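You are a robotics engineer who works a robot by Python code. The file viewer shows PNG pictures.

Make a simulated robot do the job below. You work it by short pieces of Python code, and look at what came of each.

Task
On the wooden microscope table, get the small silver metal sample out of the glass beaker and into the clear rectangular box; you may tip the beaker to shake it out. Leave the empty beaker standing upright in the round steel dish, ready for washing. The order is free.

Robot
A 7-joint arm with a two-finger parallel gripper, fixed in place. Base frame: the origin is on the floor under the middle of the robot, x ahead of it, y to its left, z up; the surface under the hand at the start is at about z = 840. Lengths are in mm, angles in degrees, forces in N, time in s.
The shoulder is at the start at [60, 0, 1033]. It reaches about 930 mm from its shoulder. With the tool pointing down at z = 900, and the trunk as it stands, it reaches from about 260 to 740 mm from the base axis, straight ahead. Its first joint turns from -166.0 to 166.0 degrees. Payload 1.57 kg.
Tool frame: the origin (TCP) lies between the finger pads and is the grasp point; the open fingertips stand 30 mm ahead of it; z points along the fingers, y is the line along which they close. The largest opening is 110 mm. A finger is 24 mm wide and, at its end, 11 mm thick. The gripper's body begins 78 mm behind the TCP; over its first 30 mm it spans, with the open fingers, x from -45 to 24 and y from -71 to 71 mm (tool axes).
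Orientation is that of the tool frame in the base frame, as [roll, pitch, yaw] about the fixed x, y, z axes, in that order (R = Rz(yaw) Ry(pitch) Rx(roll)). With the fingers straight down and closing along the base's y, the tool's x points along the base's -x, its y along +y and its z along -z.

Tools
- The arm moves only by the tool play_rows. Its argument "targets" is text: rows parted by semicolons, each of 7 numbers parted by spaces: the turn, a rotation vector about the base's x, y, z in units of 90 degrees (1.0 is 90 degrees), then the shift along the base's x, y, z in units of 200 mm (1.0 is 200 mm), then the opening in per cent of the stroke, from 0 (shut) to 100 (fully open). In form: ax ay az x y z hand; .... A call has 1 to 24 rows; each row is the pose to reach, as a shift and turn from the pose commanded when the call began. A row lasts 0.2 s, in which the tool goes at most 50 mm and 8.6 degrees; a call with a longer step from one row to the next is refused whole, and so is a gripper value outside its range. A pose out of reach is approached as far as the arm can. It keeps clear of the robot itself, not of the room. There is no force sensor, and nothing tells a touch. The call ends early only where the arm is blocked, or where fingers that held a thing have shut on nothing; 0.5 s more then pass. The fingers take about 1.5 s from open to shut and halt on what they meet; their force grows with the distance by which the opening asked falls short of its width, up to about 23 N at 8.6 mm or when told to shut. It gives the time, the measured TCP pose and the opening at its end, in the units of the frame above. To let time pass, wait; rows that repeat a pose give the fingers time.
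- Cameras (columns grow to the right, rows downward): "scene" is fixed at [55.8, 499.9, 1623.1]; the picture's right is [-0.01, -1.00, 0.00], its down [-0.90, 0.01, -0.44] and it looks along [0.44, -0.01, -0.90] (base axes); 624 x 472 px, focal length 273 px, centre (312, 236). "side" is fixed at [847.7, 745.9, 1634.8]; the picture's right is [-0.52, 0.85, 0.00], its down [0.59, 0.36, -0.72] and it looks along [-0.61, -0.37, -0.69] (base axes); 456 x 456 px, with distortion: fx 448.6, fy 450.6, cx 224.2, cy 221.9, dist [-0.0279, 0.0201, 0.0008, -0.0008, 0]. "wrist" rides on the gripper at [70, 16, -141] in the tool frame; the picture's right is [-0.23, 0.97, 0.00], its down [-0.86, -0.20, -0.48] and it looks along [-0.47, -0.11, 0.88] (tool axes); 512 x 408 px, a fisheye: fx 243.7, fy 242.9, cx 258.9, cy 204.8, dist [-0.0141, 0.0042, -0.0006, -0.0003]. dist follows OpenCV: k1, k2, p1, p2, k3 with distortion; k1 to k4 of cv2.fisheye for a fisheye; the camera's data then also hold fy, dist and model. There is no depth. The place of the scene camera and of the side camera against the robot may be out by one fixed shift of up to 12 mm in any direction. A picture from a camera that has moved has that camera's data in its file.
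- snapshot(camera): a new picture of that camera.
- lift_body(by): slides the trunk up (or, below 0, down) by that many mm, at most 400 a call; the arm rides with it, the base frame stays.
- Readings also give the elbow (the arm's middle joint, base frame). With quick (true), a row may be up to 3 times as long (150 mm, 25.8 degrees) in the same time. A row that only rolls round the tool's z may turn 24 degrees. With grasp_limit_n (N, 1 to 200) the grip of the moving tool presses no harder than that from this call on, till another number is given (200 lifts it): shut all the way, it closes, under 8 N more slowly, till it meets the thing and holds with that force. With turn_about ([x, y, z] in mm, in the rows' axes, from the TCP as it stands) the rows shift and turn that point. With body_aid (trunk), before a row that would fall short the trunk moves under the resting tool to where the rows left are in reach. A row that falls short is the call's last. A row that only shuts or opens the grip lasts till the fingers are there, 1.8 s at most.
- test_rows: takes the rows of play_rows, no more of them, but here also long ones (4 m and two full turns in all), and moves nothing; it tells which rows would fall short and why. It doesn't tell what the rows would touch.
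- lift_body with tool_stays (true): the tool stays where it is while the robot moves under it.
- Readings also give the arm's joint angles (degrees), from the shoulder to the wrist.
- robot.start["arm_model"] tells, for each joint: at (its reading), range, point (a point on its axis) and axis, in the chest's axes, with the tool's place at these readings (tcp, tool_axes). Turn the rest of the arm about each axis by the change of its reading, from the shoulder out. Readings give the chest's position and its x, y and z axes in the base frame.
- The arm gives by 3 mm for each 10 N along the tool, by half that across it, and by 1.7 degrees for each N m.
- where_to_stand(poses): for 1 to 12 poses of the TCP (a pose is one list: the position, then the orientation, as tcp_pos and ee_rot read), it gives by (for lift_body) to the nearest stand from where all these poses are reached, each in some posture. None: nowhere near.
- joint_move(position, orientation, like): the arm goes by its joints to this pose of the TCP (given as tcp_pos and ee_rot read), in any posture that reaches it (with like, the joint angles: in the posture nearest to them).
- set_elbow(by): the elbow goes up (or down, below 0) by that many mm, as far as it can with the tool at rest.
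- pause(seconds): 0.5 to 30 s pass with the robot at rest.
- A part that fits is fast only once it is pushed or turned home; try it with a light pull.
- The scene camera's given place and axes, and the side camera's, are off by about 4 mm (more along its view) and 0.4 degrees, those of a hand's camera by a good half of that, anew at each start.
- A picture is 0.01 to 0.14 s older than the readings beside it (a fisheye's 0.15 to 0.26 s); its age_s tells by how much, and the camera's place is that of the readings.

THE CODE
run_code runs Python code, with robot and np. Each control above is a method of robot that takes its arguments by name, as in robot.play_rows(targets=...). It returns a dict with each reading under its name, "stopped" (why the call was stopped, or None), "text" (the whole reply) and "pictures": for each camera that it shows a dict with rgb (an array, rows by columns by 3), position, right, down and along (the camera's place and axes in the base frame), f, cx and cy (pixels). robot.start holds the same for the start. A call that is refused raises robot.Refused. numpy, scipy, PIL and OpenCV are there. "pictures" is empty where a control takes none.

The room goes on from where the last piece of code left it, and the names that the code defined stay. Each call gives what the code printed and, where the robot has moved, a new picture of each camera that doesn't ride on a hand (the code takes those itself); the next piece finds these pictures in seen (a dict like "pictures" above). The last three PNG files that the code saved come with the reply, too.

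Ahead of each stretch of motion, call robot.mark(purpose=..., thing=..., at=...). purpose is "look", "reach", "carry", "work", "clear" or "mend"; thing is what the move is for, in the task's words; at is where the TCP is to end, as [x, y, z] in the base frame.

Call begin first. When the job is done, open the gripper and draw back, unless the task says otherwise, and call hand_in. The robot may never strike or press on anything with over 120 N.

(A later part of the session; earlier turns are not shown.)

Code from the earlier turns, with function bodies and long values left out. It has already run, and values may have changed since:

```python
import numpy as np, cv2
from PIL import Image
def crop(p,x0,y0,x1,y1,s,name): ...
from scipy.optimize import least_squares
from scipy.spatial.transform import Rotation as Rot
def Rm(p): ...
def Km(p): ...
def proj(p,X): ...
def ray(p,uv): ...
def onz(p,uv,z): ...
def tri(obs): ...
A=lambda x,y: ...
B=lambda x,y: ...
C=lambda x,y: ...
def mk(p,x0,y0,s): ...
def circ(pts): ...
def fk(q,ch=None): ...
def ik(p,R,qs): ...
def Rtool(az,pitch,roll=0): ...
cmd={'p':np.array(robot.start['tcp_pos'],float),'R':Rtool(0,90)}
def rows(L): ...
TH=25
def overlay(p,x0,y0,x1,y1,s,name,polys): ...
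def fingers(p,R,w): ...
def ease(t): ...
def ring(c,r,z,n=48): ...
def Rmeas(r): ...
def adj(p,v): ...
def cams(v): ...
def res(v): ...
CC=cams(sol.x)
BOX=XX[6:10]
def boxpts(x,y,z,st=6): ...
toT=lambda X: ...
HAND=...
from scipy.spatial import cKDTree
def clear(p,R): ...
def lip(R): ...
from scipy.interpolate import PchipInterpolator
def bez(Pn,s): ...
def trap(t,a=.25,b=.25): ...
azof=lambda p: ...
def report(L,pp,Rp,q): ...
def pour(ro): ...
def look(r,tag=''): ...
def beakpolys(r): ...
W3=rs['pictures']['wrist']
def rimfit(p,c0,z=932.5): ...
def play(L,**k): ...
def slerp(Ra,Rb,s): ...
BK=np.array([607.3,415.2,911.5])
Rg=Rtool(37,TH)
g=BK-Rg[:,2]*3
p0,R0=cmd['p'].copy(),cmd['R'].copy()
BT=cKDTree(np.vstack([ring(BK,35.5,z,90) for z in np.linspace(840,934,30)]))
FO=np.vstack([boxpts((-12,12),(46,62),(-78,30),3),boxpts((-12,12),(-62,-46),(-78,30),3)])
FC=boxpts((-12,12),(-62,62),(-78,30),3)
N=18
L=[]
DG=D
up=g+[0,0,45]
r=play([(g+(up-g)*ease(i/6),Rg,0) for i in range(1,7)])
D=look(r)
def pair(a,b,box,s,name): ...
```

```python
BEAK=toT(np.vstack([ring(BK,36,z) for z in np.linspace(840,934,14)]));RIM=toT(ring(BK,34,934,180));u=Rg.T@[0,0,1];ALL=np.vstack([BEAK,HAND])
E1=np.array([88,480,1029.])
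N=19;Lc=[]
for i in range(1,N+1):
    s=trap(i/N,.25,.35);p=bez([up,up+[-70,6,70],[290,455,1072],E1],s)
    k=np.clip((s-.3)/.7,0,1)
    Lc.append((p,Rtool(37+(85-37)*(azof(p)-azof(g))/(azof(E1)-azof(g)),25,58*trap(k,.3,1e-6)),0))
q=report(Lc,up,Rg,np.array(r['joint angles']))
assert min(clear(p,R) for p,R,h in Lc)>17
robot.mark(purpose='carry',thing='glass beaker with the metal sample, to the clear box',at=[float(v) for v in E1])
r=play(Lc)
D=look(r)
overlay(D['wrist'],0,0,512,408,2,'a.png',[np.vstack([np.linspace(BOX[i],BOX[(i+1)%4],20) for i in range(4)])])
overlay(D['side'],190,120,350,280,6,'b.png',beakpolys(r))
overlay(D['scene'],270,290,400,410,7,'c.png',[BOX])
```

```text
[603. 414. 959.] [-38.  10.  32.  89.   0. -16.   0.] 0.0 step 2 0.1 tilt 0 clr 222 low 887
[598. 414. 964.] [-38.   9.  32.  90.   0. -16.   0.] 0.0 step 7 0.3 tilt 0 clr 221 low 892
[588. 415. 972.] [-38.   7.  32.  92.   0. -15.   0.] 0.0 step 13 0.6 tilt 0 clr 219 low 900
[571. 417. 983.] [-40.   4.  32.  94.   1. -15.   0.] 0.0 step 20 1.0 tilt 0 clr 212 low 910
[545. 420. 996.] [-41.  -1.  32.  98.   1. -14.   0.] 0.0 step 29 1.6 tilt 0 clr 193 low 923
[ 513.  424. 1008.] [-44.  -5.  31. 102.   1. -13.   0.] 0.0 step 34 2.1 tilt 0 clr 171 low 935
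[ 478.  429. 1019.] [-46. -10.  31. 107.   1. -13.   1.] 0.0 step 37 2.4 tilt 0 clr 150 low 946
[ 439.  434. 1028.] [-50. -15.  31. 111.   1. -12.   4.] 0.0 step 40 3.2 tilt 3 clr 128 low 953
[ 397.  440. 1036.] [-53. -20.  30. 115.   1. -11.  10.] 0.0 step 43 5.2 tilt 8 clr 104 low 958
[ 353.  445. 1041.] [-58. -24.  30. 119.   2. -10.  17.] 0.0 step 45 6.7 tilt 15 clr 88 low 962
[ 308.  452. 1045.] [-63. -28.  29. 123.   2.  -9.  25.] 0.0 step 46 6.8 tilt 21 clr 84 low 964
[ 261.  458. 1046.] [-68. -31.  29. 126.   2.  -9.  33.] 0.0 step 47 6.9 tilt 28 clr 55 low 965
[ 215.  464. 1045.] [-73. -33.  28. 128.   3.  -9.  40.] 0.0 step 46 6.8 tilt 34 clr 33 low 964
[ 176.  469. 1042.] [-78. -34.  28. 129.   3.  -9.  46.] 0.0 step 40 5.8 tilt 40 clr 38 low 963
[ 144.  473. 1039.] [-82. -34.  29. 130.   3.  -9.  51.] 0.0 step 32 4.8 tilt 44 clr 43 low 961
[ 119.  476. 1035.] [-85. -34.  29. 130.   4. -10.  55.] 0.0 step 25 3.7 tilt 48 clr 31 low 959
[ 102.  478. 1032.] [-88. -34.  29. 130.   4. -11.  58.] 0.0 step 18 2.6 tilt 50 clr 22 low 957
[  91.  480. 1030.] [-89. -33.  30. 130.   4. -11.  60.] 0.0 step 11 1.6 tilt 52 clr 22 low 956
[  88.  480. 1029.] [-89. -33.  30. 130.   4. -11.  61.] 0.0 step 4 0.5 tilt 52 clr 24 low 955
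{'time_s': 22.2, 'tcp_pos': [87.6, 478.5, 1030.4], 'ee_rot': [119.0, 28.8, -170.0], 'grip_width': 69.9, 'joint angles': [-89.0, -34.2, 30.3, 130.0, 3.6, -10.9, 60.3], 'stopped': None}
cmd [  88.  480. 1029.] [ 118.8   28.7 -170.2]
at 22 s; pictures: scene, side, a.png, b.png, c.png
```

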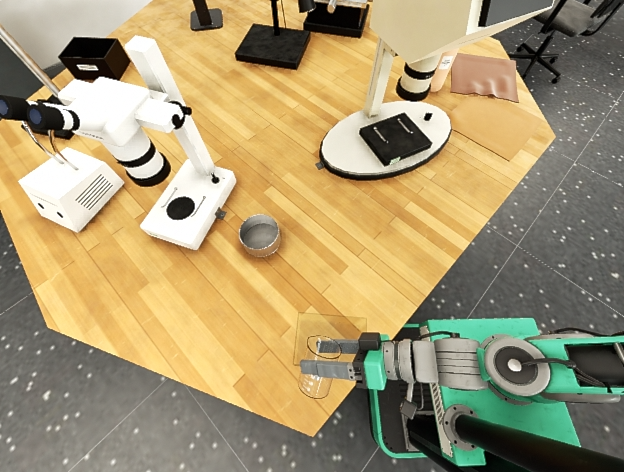

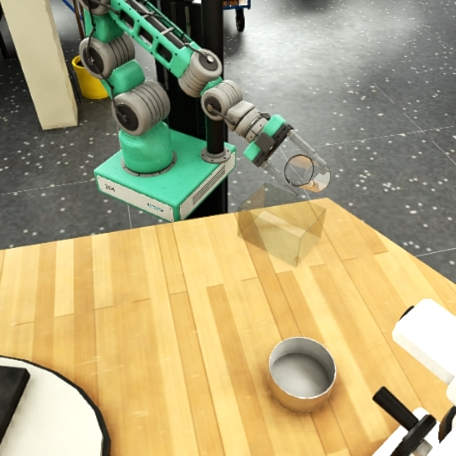

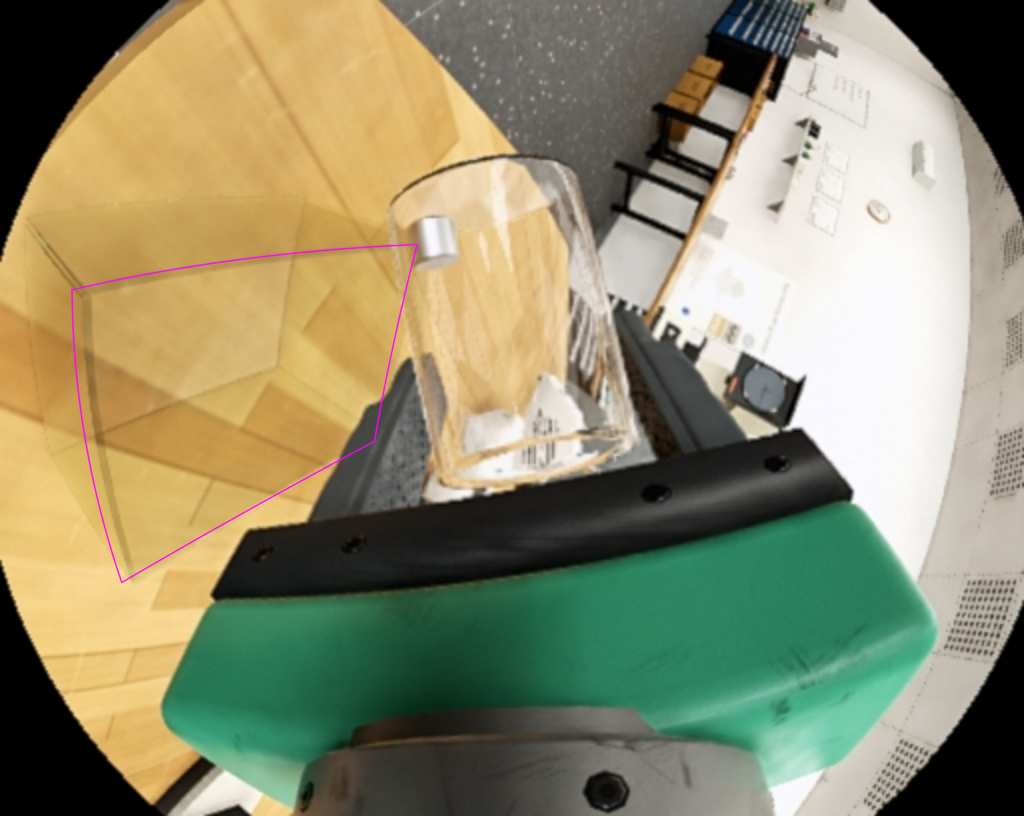

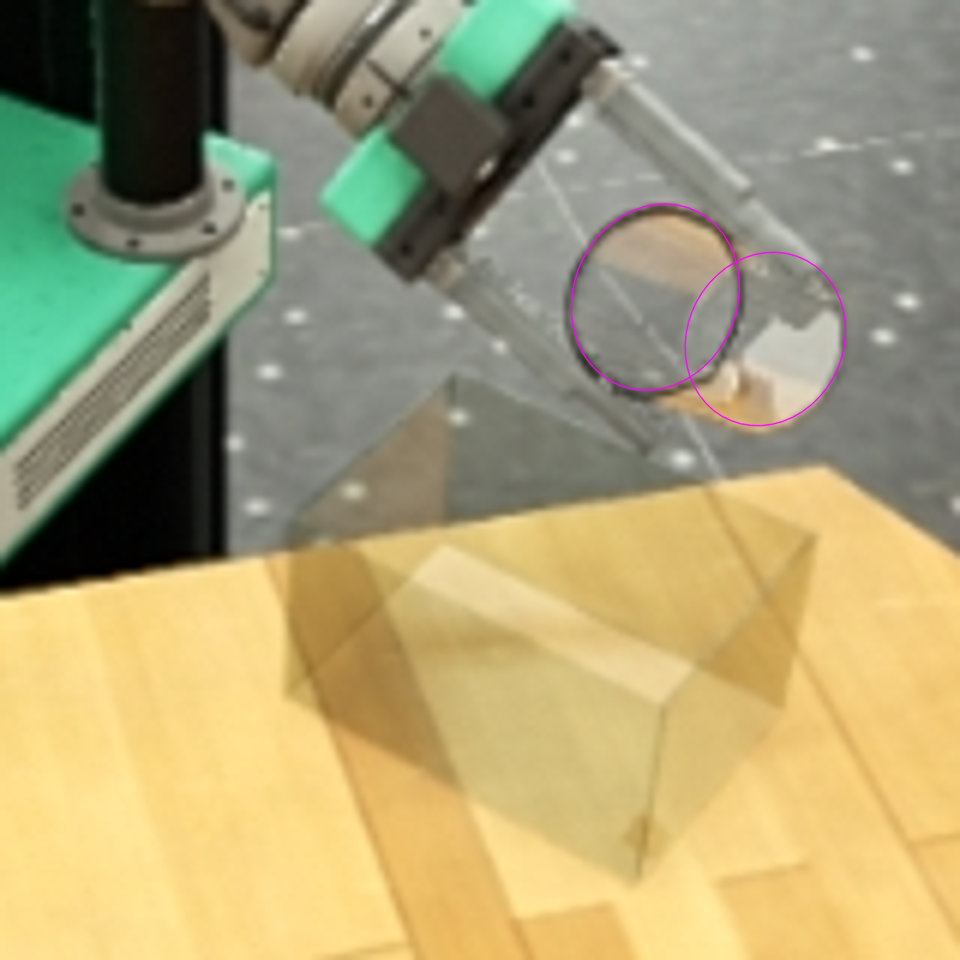

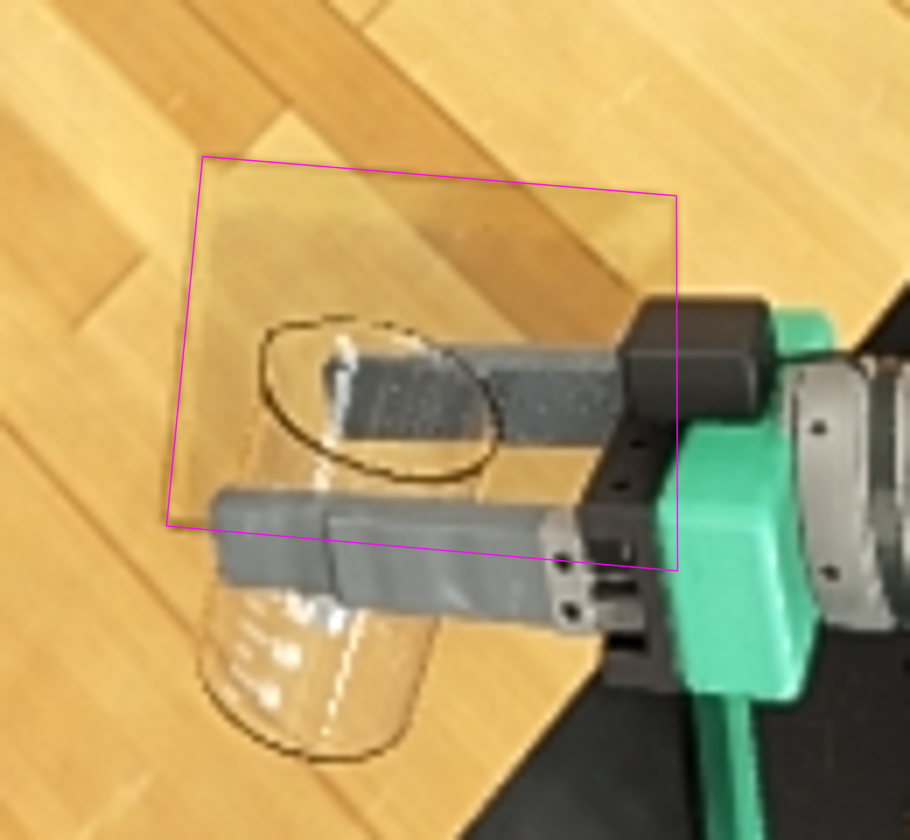

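```python
key=np.array([[58,88,480,1029,25,85],[90,91,480,1010,23,84.5],[105,95,479,1005,21,84],[120,102,476,1000,19,83.5],[135,109,471,993,17,83],[146,112,467,989,15,83],[162,115,459,986,12,83]])
PF=PchipInterpolator(key[:,0],key[:,1:])
Lp=[pour(x) for x in [61,67,74,81,88,95,101,106,110.5,115,119,123,127,131,135,138.5,141,142]]
for p,R,h in Lp: print(round(np.degrees(np.arccos((R@u)[2]))),(p+lip(R)).round(),round(clear(p,R)))
assert min(clear(p,R) for p,R,h in Lp)>12
robot.mark(purpose='work',thing='tip the metal sample from the glass beaker into the clear box',at=[float(v) for v in Lp[-1][0]])
r=play(Lp)
D=look(r)
crop(D['wrist'],0,0,512,408,2,'a.png')
crop(D['side'],190,120,350,280,6,'b.png')
crop(D['scene'],270,290,400,410,7,'c.png')
```

```text
55 [ 124.  470. 1011.] 25
60 [ 123.  470. 1003.] 27
66 [121. 469. 995.] 29
73 [119. 469. 987.] 25
79 [116. 470. 981.] 20
85 [114. 470. 975.] 17
90 [113. 470. 971.] 16
95 [111. 470. 968.] 16
99 [111. 471. 965.] 15
103 [111. 471. 963.] 16
106 [111. 471. 961.] 16
109 [111. 471. 958.] 15
113 [111. 471. 956.] 15
116 [111. 471. 953.] 15
119 [111. 472. 951.] 14
122 [111. 472. 950.] 14
124 [111. 472. 949.] 14
125 [110. 472. 949.] 13
{'time_s': 26.4, 'tcp_pos': [111.5, 468.3, 990.3], 'ee_rot': [114.9, -49.6, 153.7], 'grip_width': 69.9, 'joint angles': [-85.1, -33.3, 40.0, 132.8, 2.4, -33.8, 144.1], 'stopped': None}
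cmd [111.  468.6 990.2] [114.6 -49.3 153.8]
at 26 s; pictures: scene, side, a.png, b.png, c.png
```

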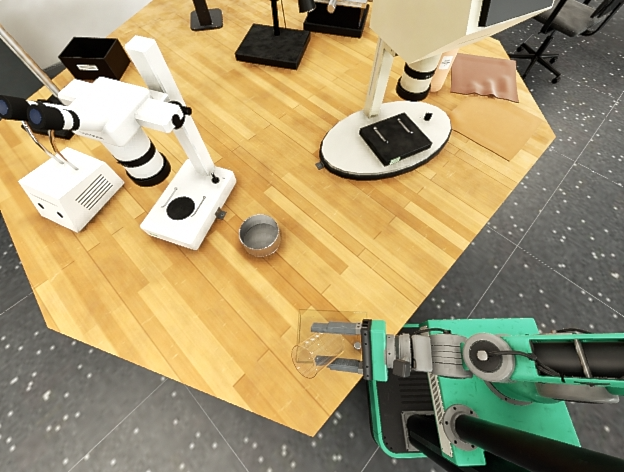

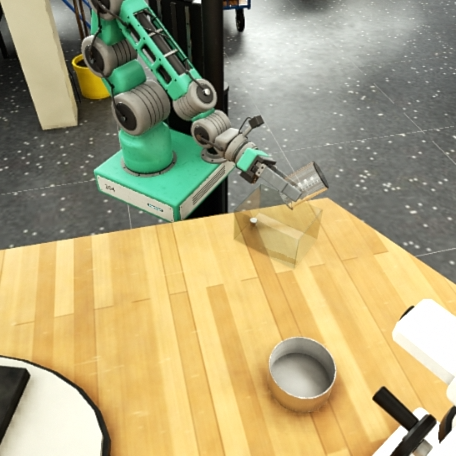

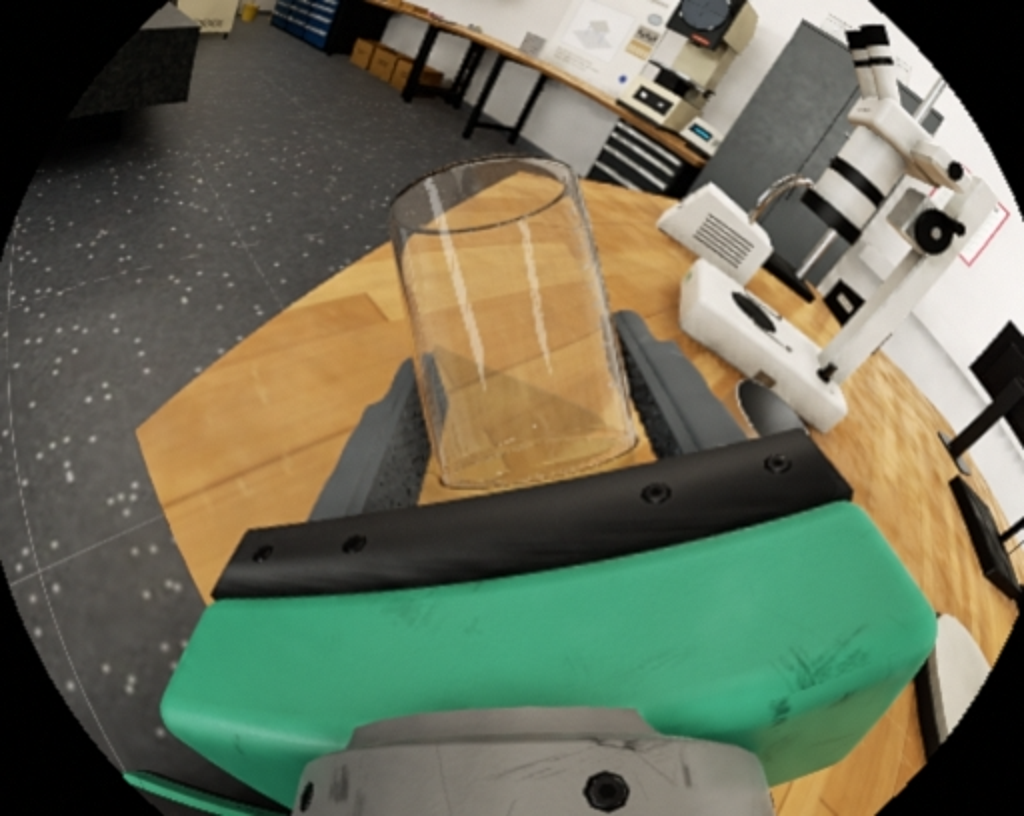

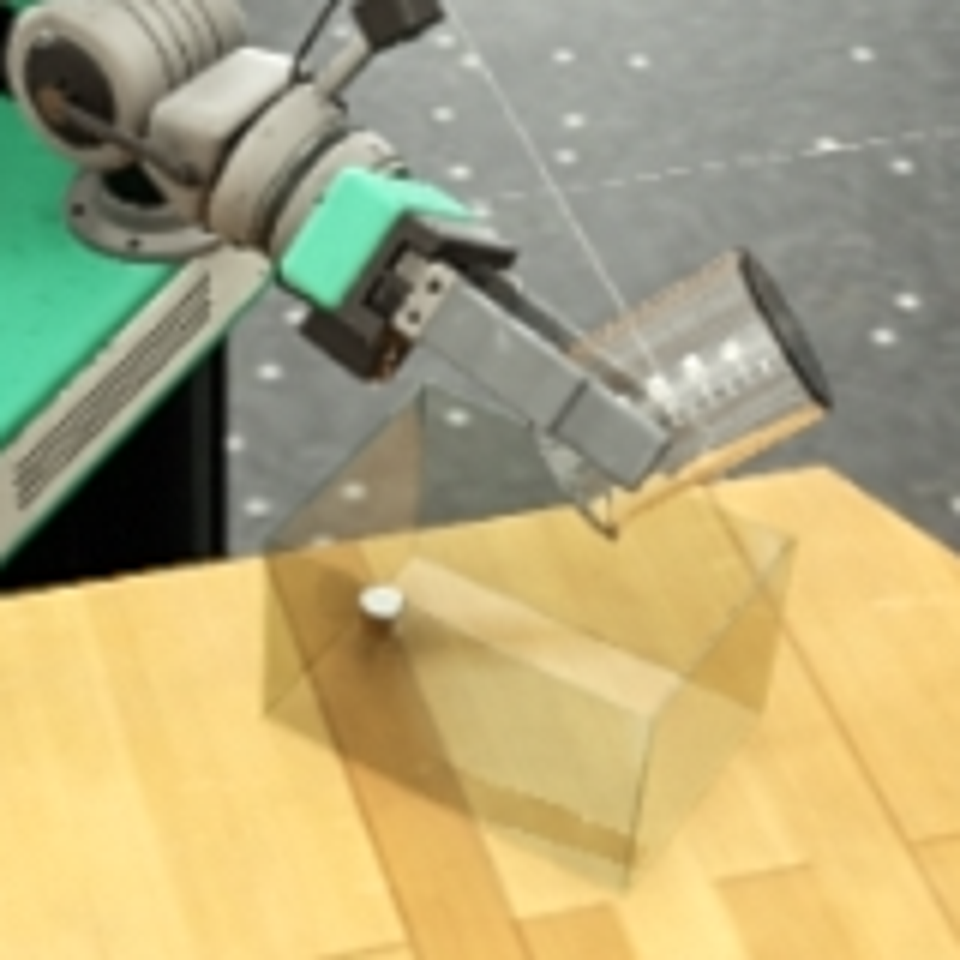

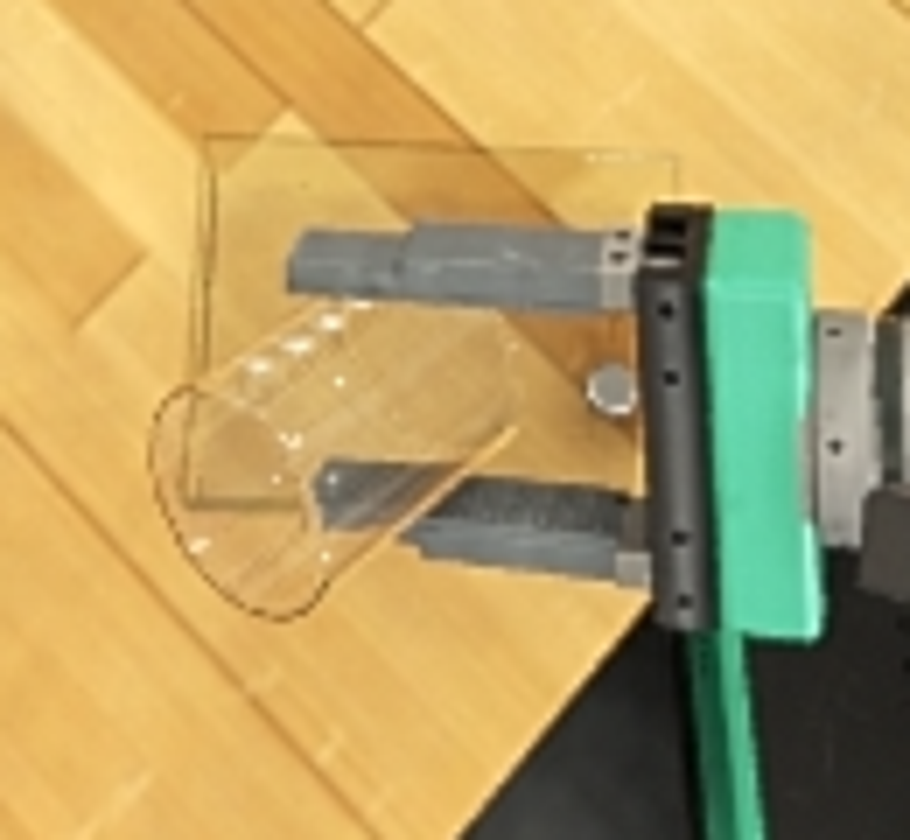

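```python
sb=mk(D['side'],190,120,6);sa=mk(D['scene'],270,290,7)
print('sample',tri([sa(612,388),sb(382,603)]))
n0=tri([sa(206,135),sb(649,718)]);n1=tri([sa(678,156),sb(266,546)]);n3=tri([sa(186,506),sb(797,538)]);print(n0,n1,n3)
BOX2=np.array([n0[0],n1[0],n1[0]+n3[0]-n0[0],n3[0]])
wall=np.vstack([np.c_[np.linspace(BOX2[i,:2],BOX2[(i+1)%4,:2],60),np.full(60,z)] for i in range(4) for z in np.linspace(840,937,25)]);WT=cKDTree(wall)
w3=mk(W3,335,5,8)
obs=[w3(*q) for q in[(207,600),(250,530),(350,462),(500,400),(650,382),(770,402),(828,460),(780,535),(650,605),(500,645),(350,662),(250,652)]]
obs+=[(CC['side'],B(*q)[1]) for q in[(718,775),(750,700),(835,667),(930,700),(983,800),(950,880),(865,914),(770,875)]]
obs+=[(CC['scene'],A(*q)[1]) for q in[(77,372),(100,320),(160,297),(220,320),(239,365),(210,418),(150,437),(95,415)]]
obs+=[(CC['wrist'],C(*q)[1]) for q in[(823,235),(833,200),(858,184),(888,200),(900,240),(888,272),(860,287),(833,270)]]
f=least_squares(lambda v:[np.hypot(*(onz(p,uv,v[2])[:2]-v[:2]))-v[3] for p,uv in obs],[443,656,895,60]);print('dish',f.x.round(1),f.fun.round(1))
DISH=f.x
azd=azof(DISH);Rd=Rtool(azd,TH);fw=np.array([np.cos(np.radians(azd)),np.sin(np.radians(azd)),0])
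place=np.array([DISH[0],DISH[1],BK[2]+2.5])-5*fw-Rd[:,2]*3
hover=place+[0,0,78]
p0=cmd['p'].copy();v0=PF(142)
N=22;Lr=[]
for i in range(1,N+1):
    t=i/N;s=trap(t,.3,.3);p=bez([p0,p0+[25,0,75],hover+[-110,-70,50],hover],s)
    k=trap(min(1,t/.95),.12,.2)
    Lr.append((p,Rtool(v0[4]+(azd-v0[4])*(azof(p)-azof(p0))/(azof(hover)-azof(p0)),v0[3]+(TH-v0[3])*s,142*(1-k)),0))
q=report(Lr,p0,cmd['R'],np.array(r['joint angles']))
print(robot.test_rows(targets=rows(Lr))['text'])
```

```text
sample (array([120.3, 382.3, 856. ]), [array([ 0.1, -0.1]), array([0.2, 0. ])])
(array([200.2, 531.5, 938.3]), [array([ 0.2, -0.1]), array([0.3, 0. ])]) (array([190.1, 364.9, 935.7]), [array([-0.2,  0.1]), array([-0.2, -0.1])]) (array([ 80.2, 538.7, 935. ]), [array([-0.2,  0.1]), array([-0.2, -0. ])])
dish [441.6 655.4 897.4  59.2] [-0.5 -0.1 -0.1  1.  -1.6 -3.4 -1.3  1.3  2.2 -1.3 -2.3 -0.8  0.5 -0.4
 -1.  -1.2 -1.  -0.2  1.7  0.2  1.   2.8  1.2  0.7  2.4  1.5 -0.7 -0.3
  0.5  2.8  2.3 -0.8  0.5 -0.8 -2.1 -2.3]
[111. 469. 991.] [-86. -33.  40. 133.   3. -33. 143.] 0.0 step 1 1.6 tilt 124 clr 8 low 943
[113. 469. 995.] [-85. -34.  39. 133.   3. -33. 138.] 0.0 step 3 4.8 tilt 120 clr 12 low 944
[ 115.  469. 1000.] [-85. -34.  38. 133.   3. -31. 130.] 0.0 step 6 7.6 tilt 115 clr 18 low 946
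[ 120.  471. 1006.] [-84. -34.  37. 133.   3. -29. 122.] 0.0 step 8 8.0 tilt 108 clr 26 low 950
[ 127.  473. 1014.] [-83. -34.  36. 132.   2. -27. 113.] 0.0 step 11 7.9 tilt 101 clr 35 low 955
[ 139.  478. 1021.] [-82. -34.  36. 131.   2. -25. 105.] 0.0 step 14 7.8 tilt 94 clr 48 low 962
[ 154.  486. 1028.] [-80. -32.  35. 128.   2. -23.  97.] 0.0 step 19 7.8 tilt 87 clr 47 low 970
[ 173.  495. 1034.] [-78. -30.  34. 126.   2. -21.  88.] 0.0 step 22 7.7 tilt 80 clr 40 low 975
[ 195.  506. 1037.] [-76. -27.  34. 122.   1. -20.  80.] 0.0 step 24 7.7 tilt 73 clr 41 low 978
[ 218.  519. 1039.] [-74. -24.  34. 118.   1. -19.  72.] 0.0 step 26 7.7 tilt 65 clr 41 low 975
[ 242.  532. 1039.] [-72. -20.  34. 114.   1. -18.  64.] 0.0 step 28 7.7 tilt 58 clr 39 low 969
[ 268.  547. 1037.] [-70. -15.  33. 109.   1. -16.  56.] 0.0 step 30 7.7 tilt 51 clr 46 low 963
[ 295.  562. 1034.] [-68. -11.  33. 104.   1. -15.  47.] 0.0 step 31 7.7 tilt 43 clr 63 low 956
[ 321.  578. 1029.] [-66.  -6.  32.  99.   0. -14.  39.] 0.0 step 31 7.7 tilt 36 clr 62 low 949
[ 348.  593. 1023.] [-64.  -0.  32.  94.   0. -13.  31.] 0.0 step 31 7.7 tilt 28 clr 66 low 942
[ 373.  609. 1017.] [-63.   5.  31.  89.   0. -11.  23.] 0.0 step 30 7.7 tilt 21 clr 69 low 936
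[ 394.  621. 1010.] [-62.  10.  30.  84.   0. -10.  15.] 0.0 step 25 7.7 tilt 13 clr 75 low 931
[ 410.  631. 1005.] [-61.  14.  29.  80.   0.  -9.   8.] 0.0 step 20 6.3 tilt 7 clr 84 low 928
[ 423.  639. 1000.] [-61.  17.  28.  77.   0.  -8.   4.] 0.0 step 15 4.5 tilt 3 clr 93 low 925
[431. 645. 996.] [-60.  19.  28.  75.   0.  -7.   1.] 0.0 step 11 2.6 tilt 1 clr 100 low 923
[436. 648. 994.] [-60.  20.  27.  74.   0.  -6.   0.] 0.0 step 6 0.7 tilt 0 clr 104 low 921
[438. 649. 993.] [-60.  20.  27.  74.   0.  -6.   0.] 0.0 step 2 0.1 tilt 0 clr 105 low 920
every row is in reach
at 26 s; pictures: scene, side
```

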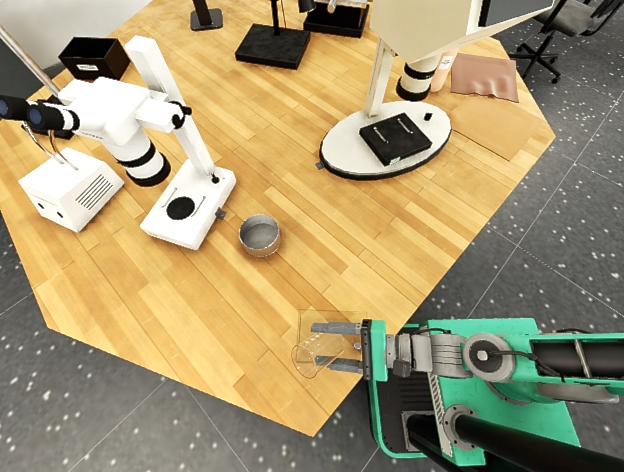

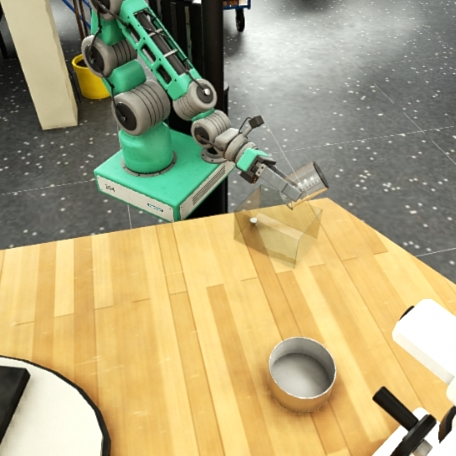

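```python
ex=[2,6,9,10,9,7,5,3,1]+[0]*13
Lr=[(p+[0,0,e],R,h) for (p,R,h),e in zip(Lr,ex)]
robot.mark(purpose='carry',thing='empty glass beaker, to the round steel dish',at=[float(v) for v in hover])
r=play(Lr)
D=look(r);DH=D
overlay(D['wrist'],120,0,400,260,4,'a.png',[ring(DISH,59.5,DISH[2]),ring(DISH,57,842)])
overlay(D['side'],230,260,380,420,6,'b.png',beakpolys(r)+[ring(DISH,59.5,DISH[2])])
pair(DG['wrist'],D['wrist'],(180,65,340,255),4,'c.png')
```

```text
{'time_s': 31.2, 'tcp_pos': [437.2, 649.1, 993.3], 'ee_rot': [-179.9, 65.2, -120.3], 'grip_width': 69.9, 'joint angles': [-59.9, 20.0, 27.9, 73.6, 0.2, -6.7, 0.1], 'stopped': None}
cmd [437.7 648.7 993.3] [-180.    65.  -120.2]
at 31 s; pictures: scene, side, a.png, b.png, c.png
```

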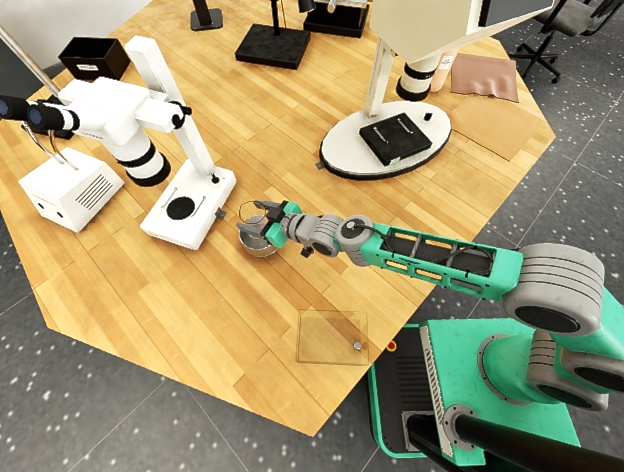

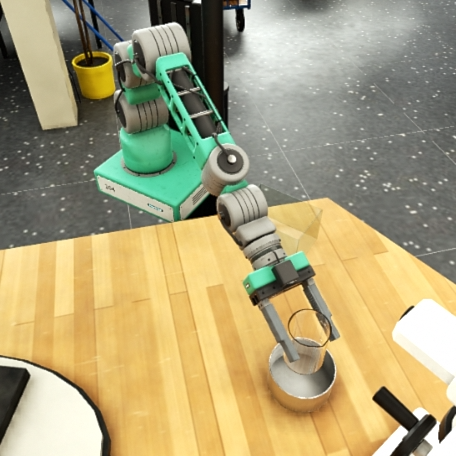

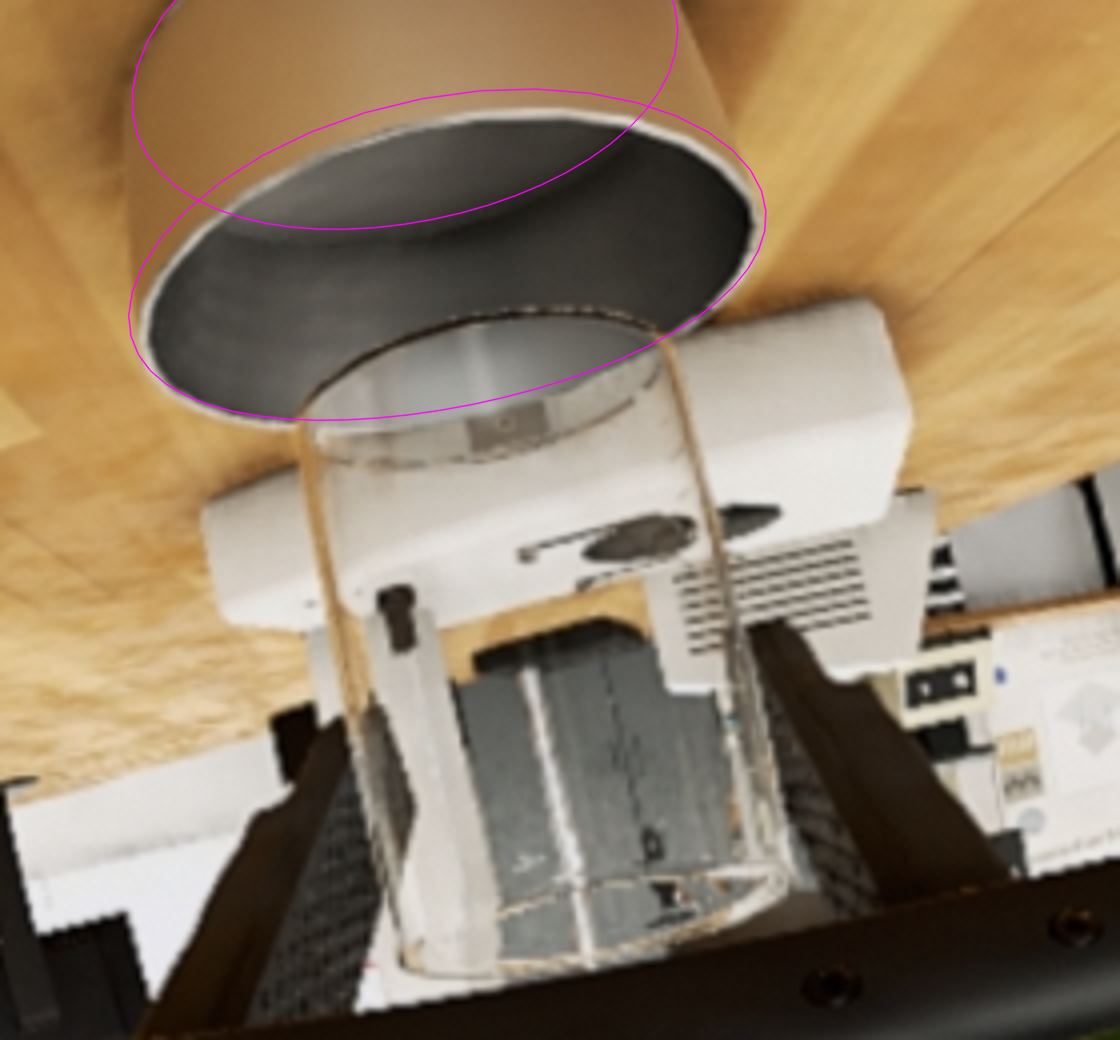

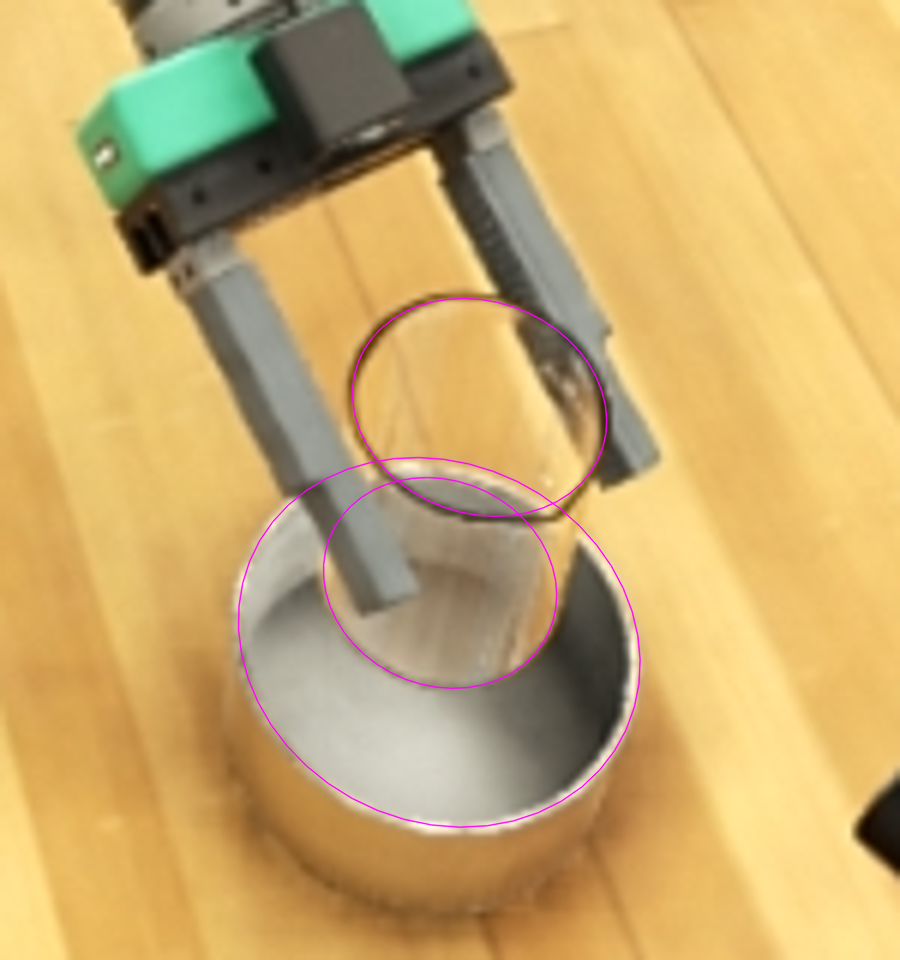

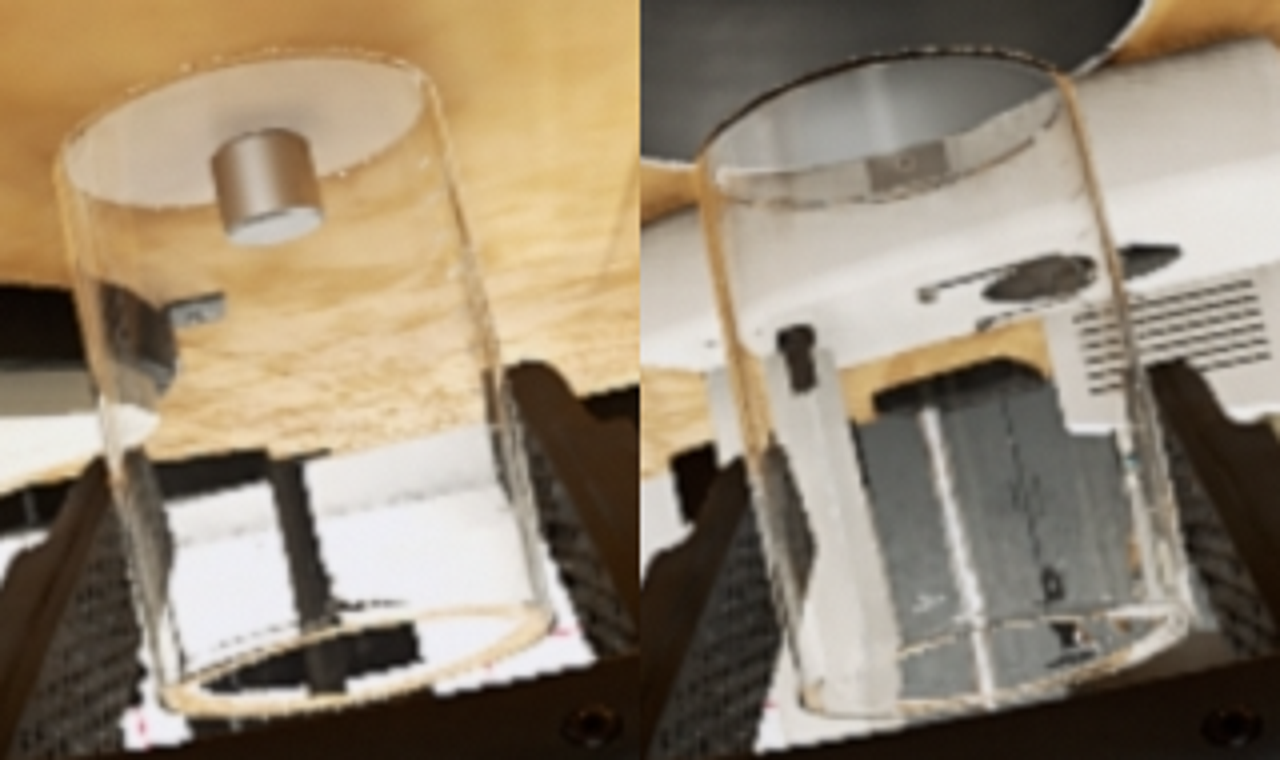

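```python
place2=place+np.array([1.2,0,0])
robot.mark(purpose='carry',thing='empty glass beaker, into the round steel dish',at=[float(v) for v in place2])
p0=cmd['p'].copy()
r=play([(p0+(place2-p0)*s,Rd,0) for s in[.05,.18,.36,.55,.71,.83,.91,.96,.987,1]])
D=look(r)
pair(DH['wrist'],D['wrist'],(150,45,360,255),3,'a.png')
crop(D['side'],230,270,380,430,6,'b.png')
```

```text
{'time_s': 33.4, 'tcp_pos': [438.4, 648.8, 915.9], 'ee_rot': [-179.9, 65.3, -120.3], 'grip_width': 69.9, 'joint angles': [-59.8, 26.4, 31.2, 72.0, 0.2, -14.9, 0.1], 'stopped': None}
cmd [438.9 648.7 915.3] [-180.    65.  -120.2]
at 33 s; pictures: scene, side, a.png, b.png
```

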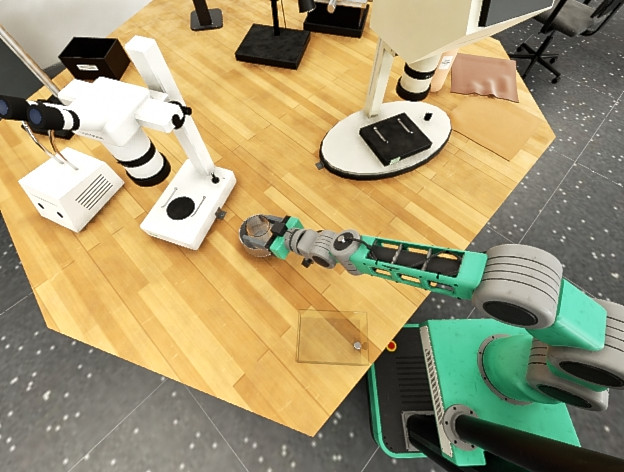

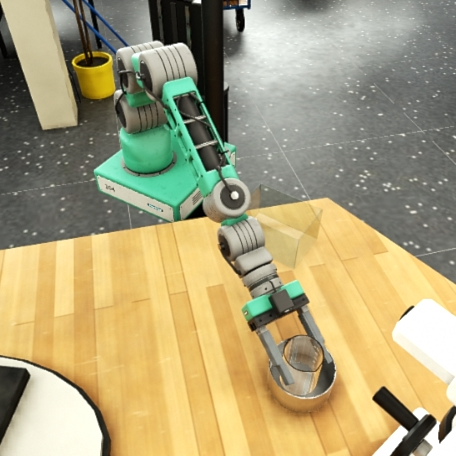

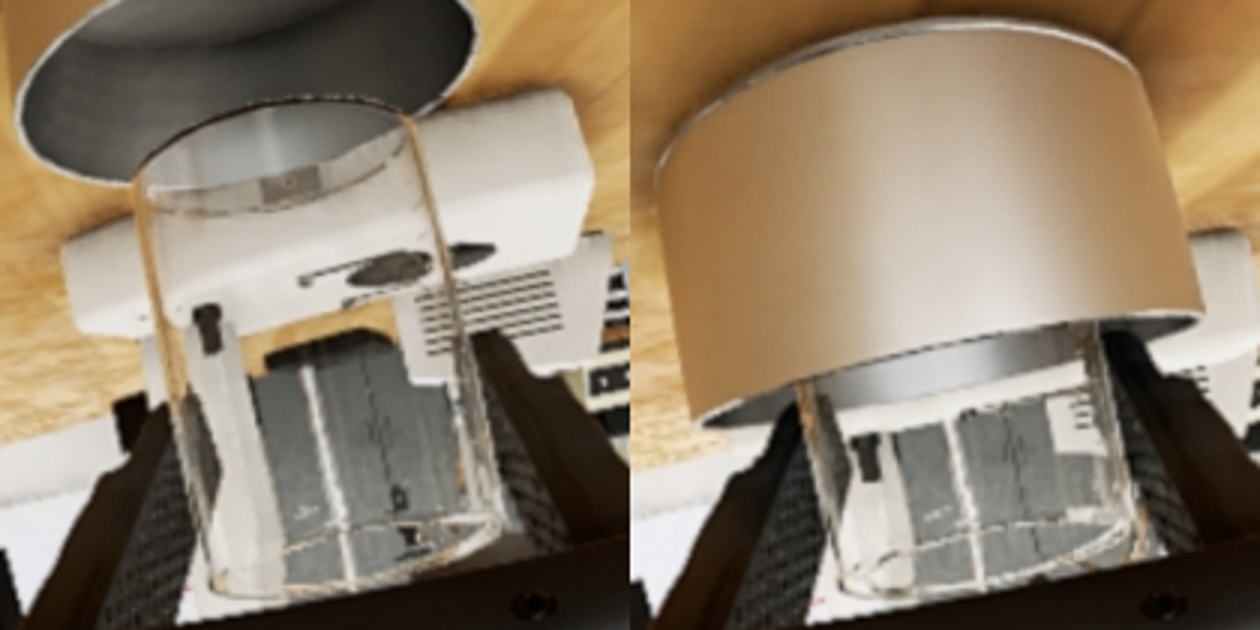

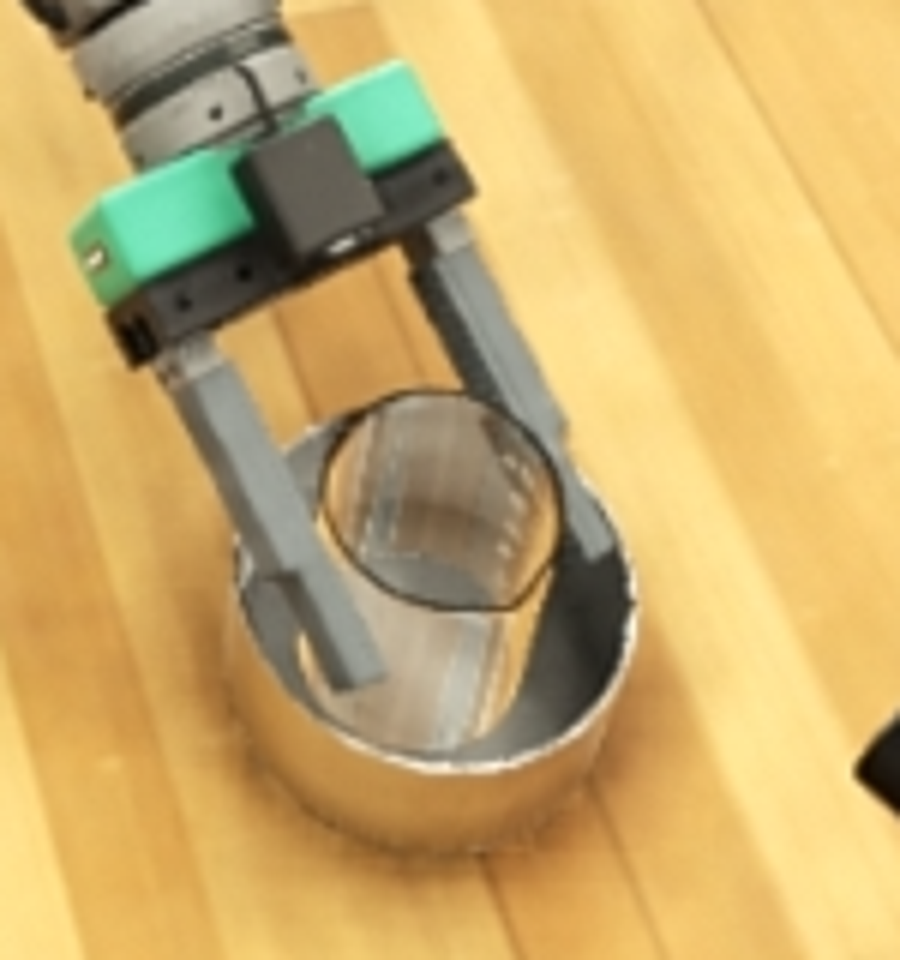

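```python
pf=place2+[0,0,-2.2]
out=pf-fw*95+[0,0,115]
robot.mark(purpose='carry',thing='empty glass beaker, into the round steel dish',at=[float(v) for v in pf])
r=play([(place2+[0,0,-1.3],Rd,0),(pf,Rd,0)])
robot.mark(purpose='clear',thing='empty glass beaker',at=[float(v) for v in out])
r=play([(pf,Rd,73)])
assert r['grip_width']>77 and not r['stopped']
N=11;L=[]
for i in range(1,N+1):
    p=bez([pf,pf-fw*10+[0,0,55],out],ease(i/N));dz=p[2]-pf[2]
    L.append((p,Rd,73+27*np.clip((dz-15)/50,0,1)))
r=play(L)
D=look(r)
crop(D['wrist'],0,0,512,408,2,'a.png')
crop(D['side'],220,170,380,430,4,'b.png')
crop(D['scene'],220,190,400,390,5,'c.png')
```

```text
{'time_s': 34.1, 'tcp_pos': [438.2, 648.4, 915.8], 'ee_rot': [-179.8, 65.3, -120.2], 'grip_width': 69.9, 'joint angles': [-59.8, 26.4, 31.2, 72.0, 0.1, -15.0, 0.0], 'stopped': None}
cmd [438.9 648.7 913.1] [-180.    65.  -120.2]
{'time_s': 34.9, 'tcp_pos': [439.6, 647.6, 911.8], 'ee_rot': [-179.7, 65.2, -120.1], 'grip_width': 80.1, 'joint angles': [-59.8, 26.7, 31.3, 71.9, 0.2, -15.2, 0.0], 'stopped': None}
cmd [438.9 648.7 913.1] [-180.    65.  -120.2]
{'time_s': 37.6, 'tcp_pos': [390.1, 566.5, 1028.1], 'ee_rot': [179.8, 65.2, -120.5], 'grip_width': 109.2, 'joint angles': [-59.8, -1.3, 31.5, 93.8, 0.1, -9.3, 0.1], 'stopped': None}
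cmd [ 391.1  566.6 1028.1] [-180.    65.  -120.2]
at 38 s; pictures: scene, side, a.png, b.png, c.png
```

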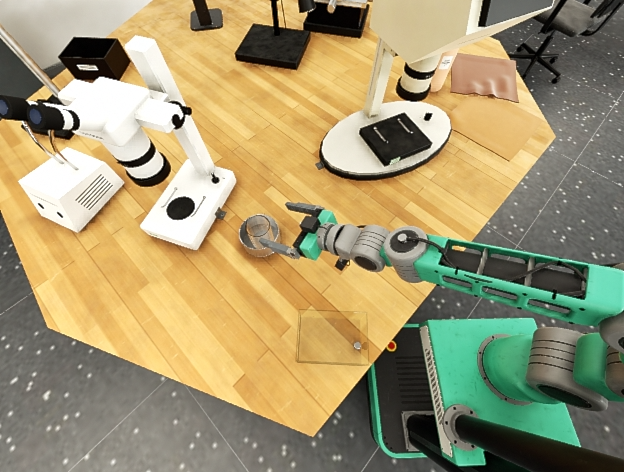

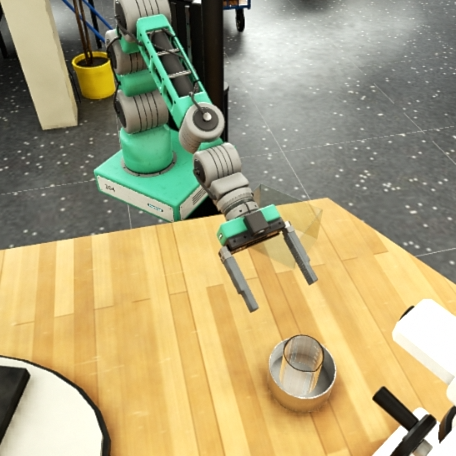

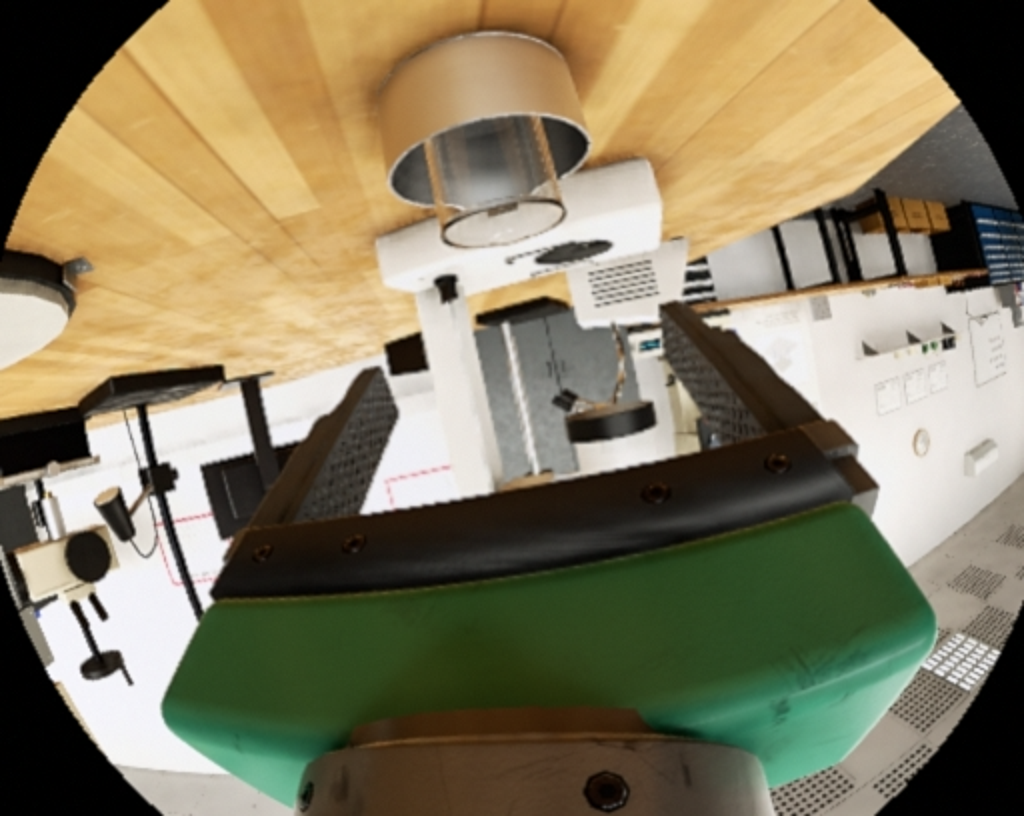

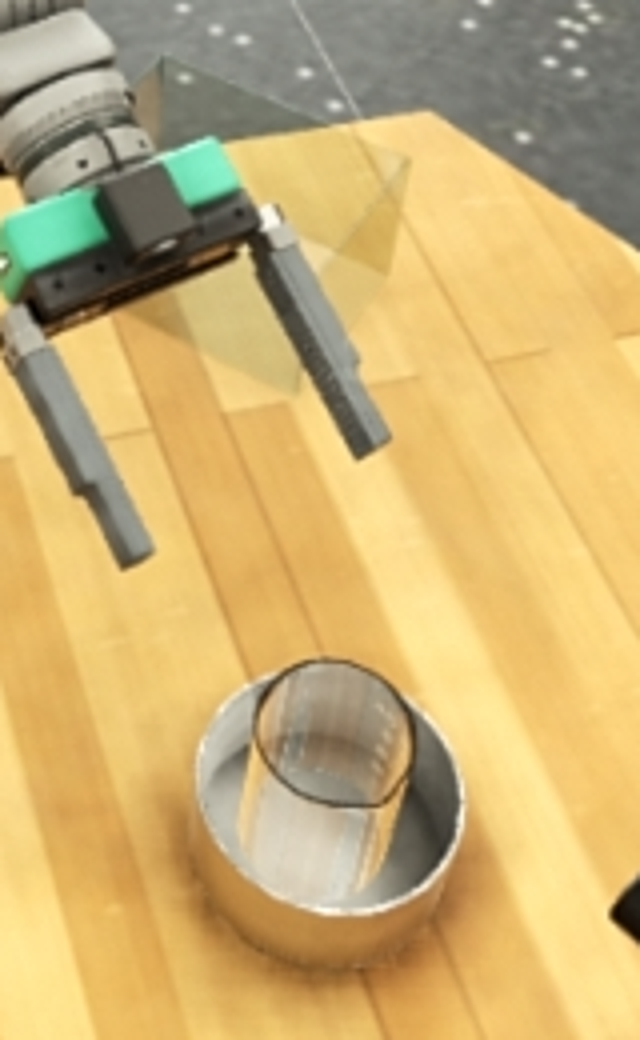

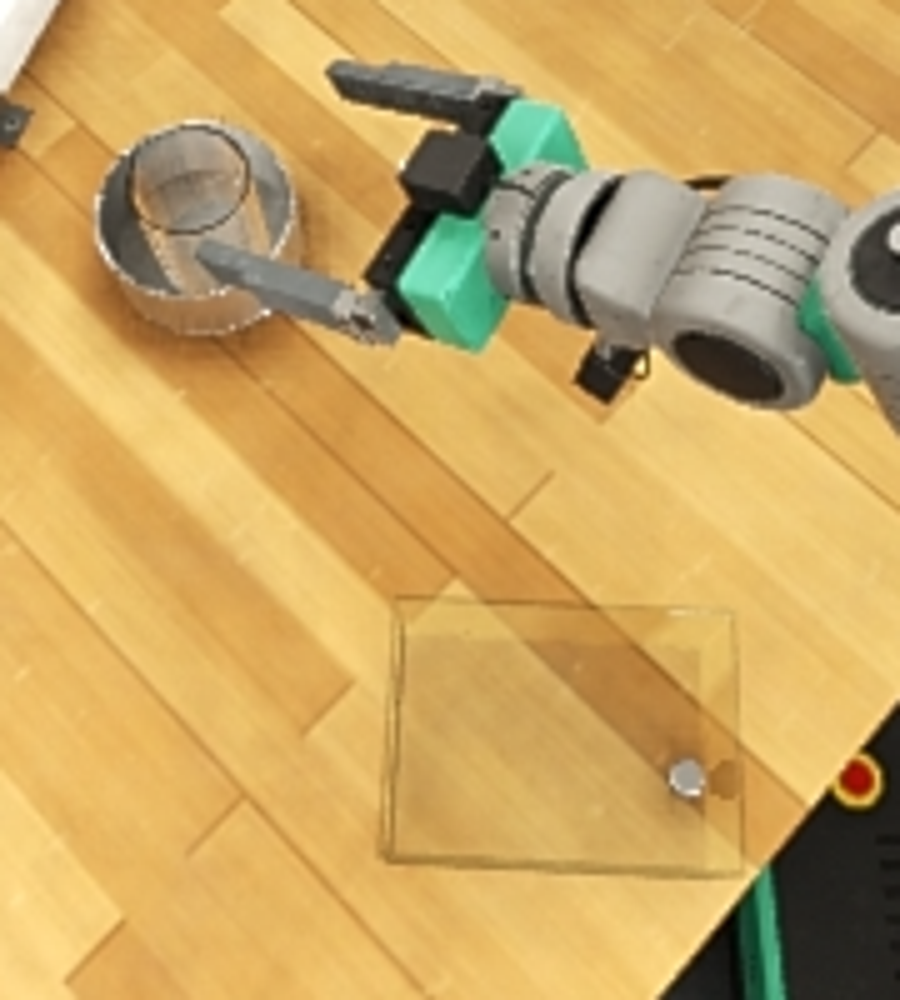

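Request:
hand_in()

```text
Handed in.
```

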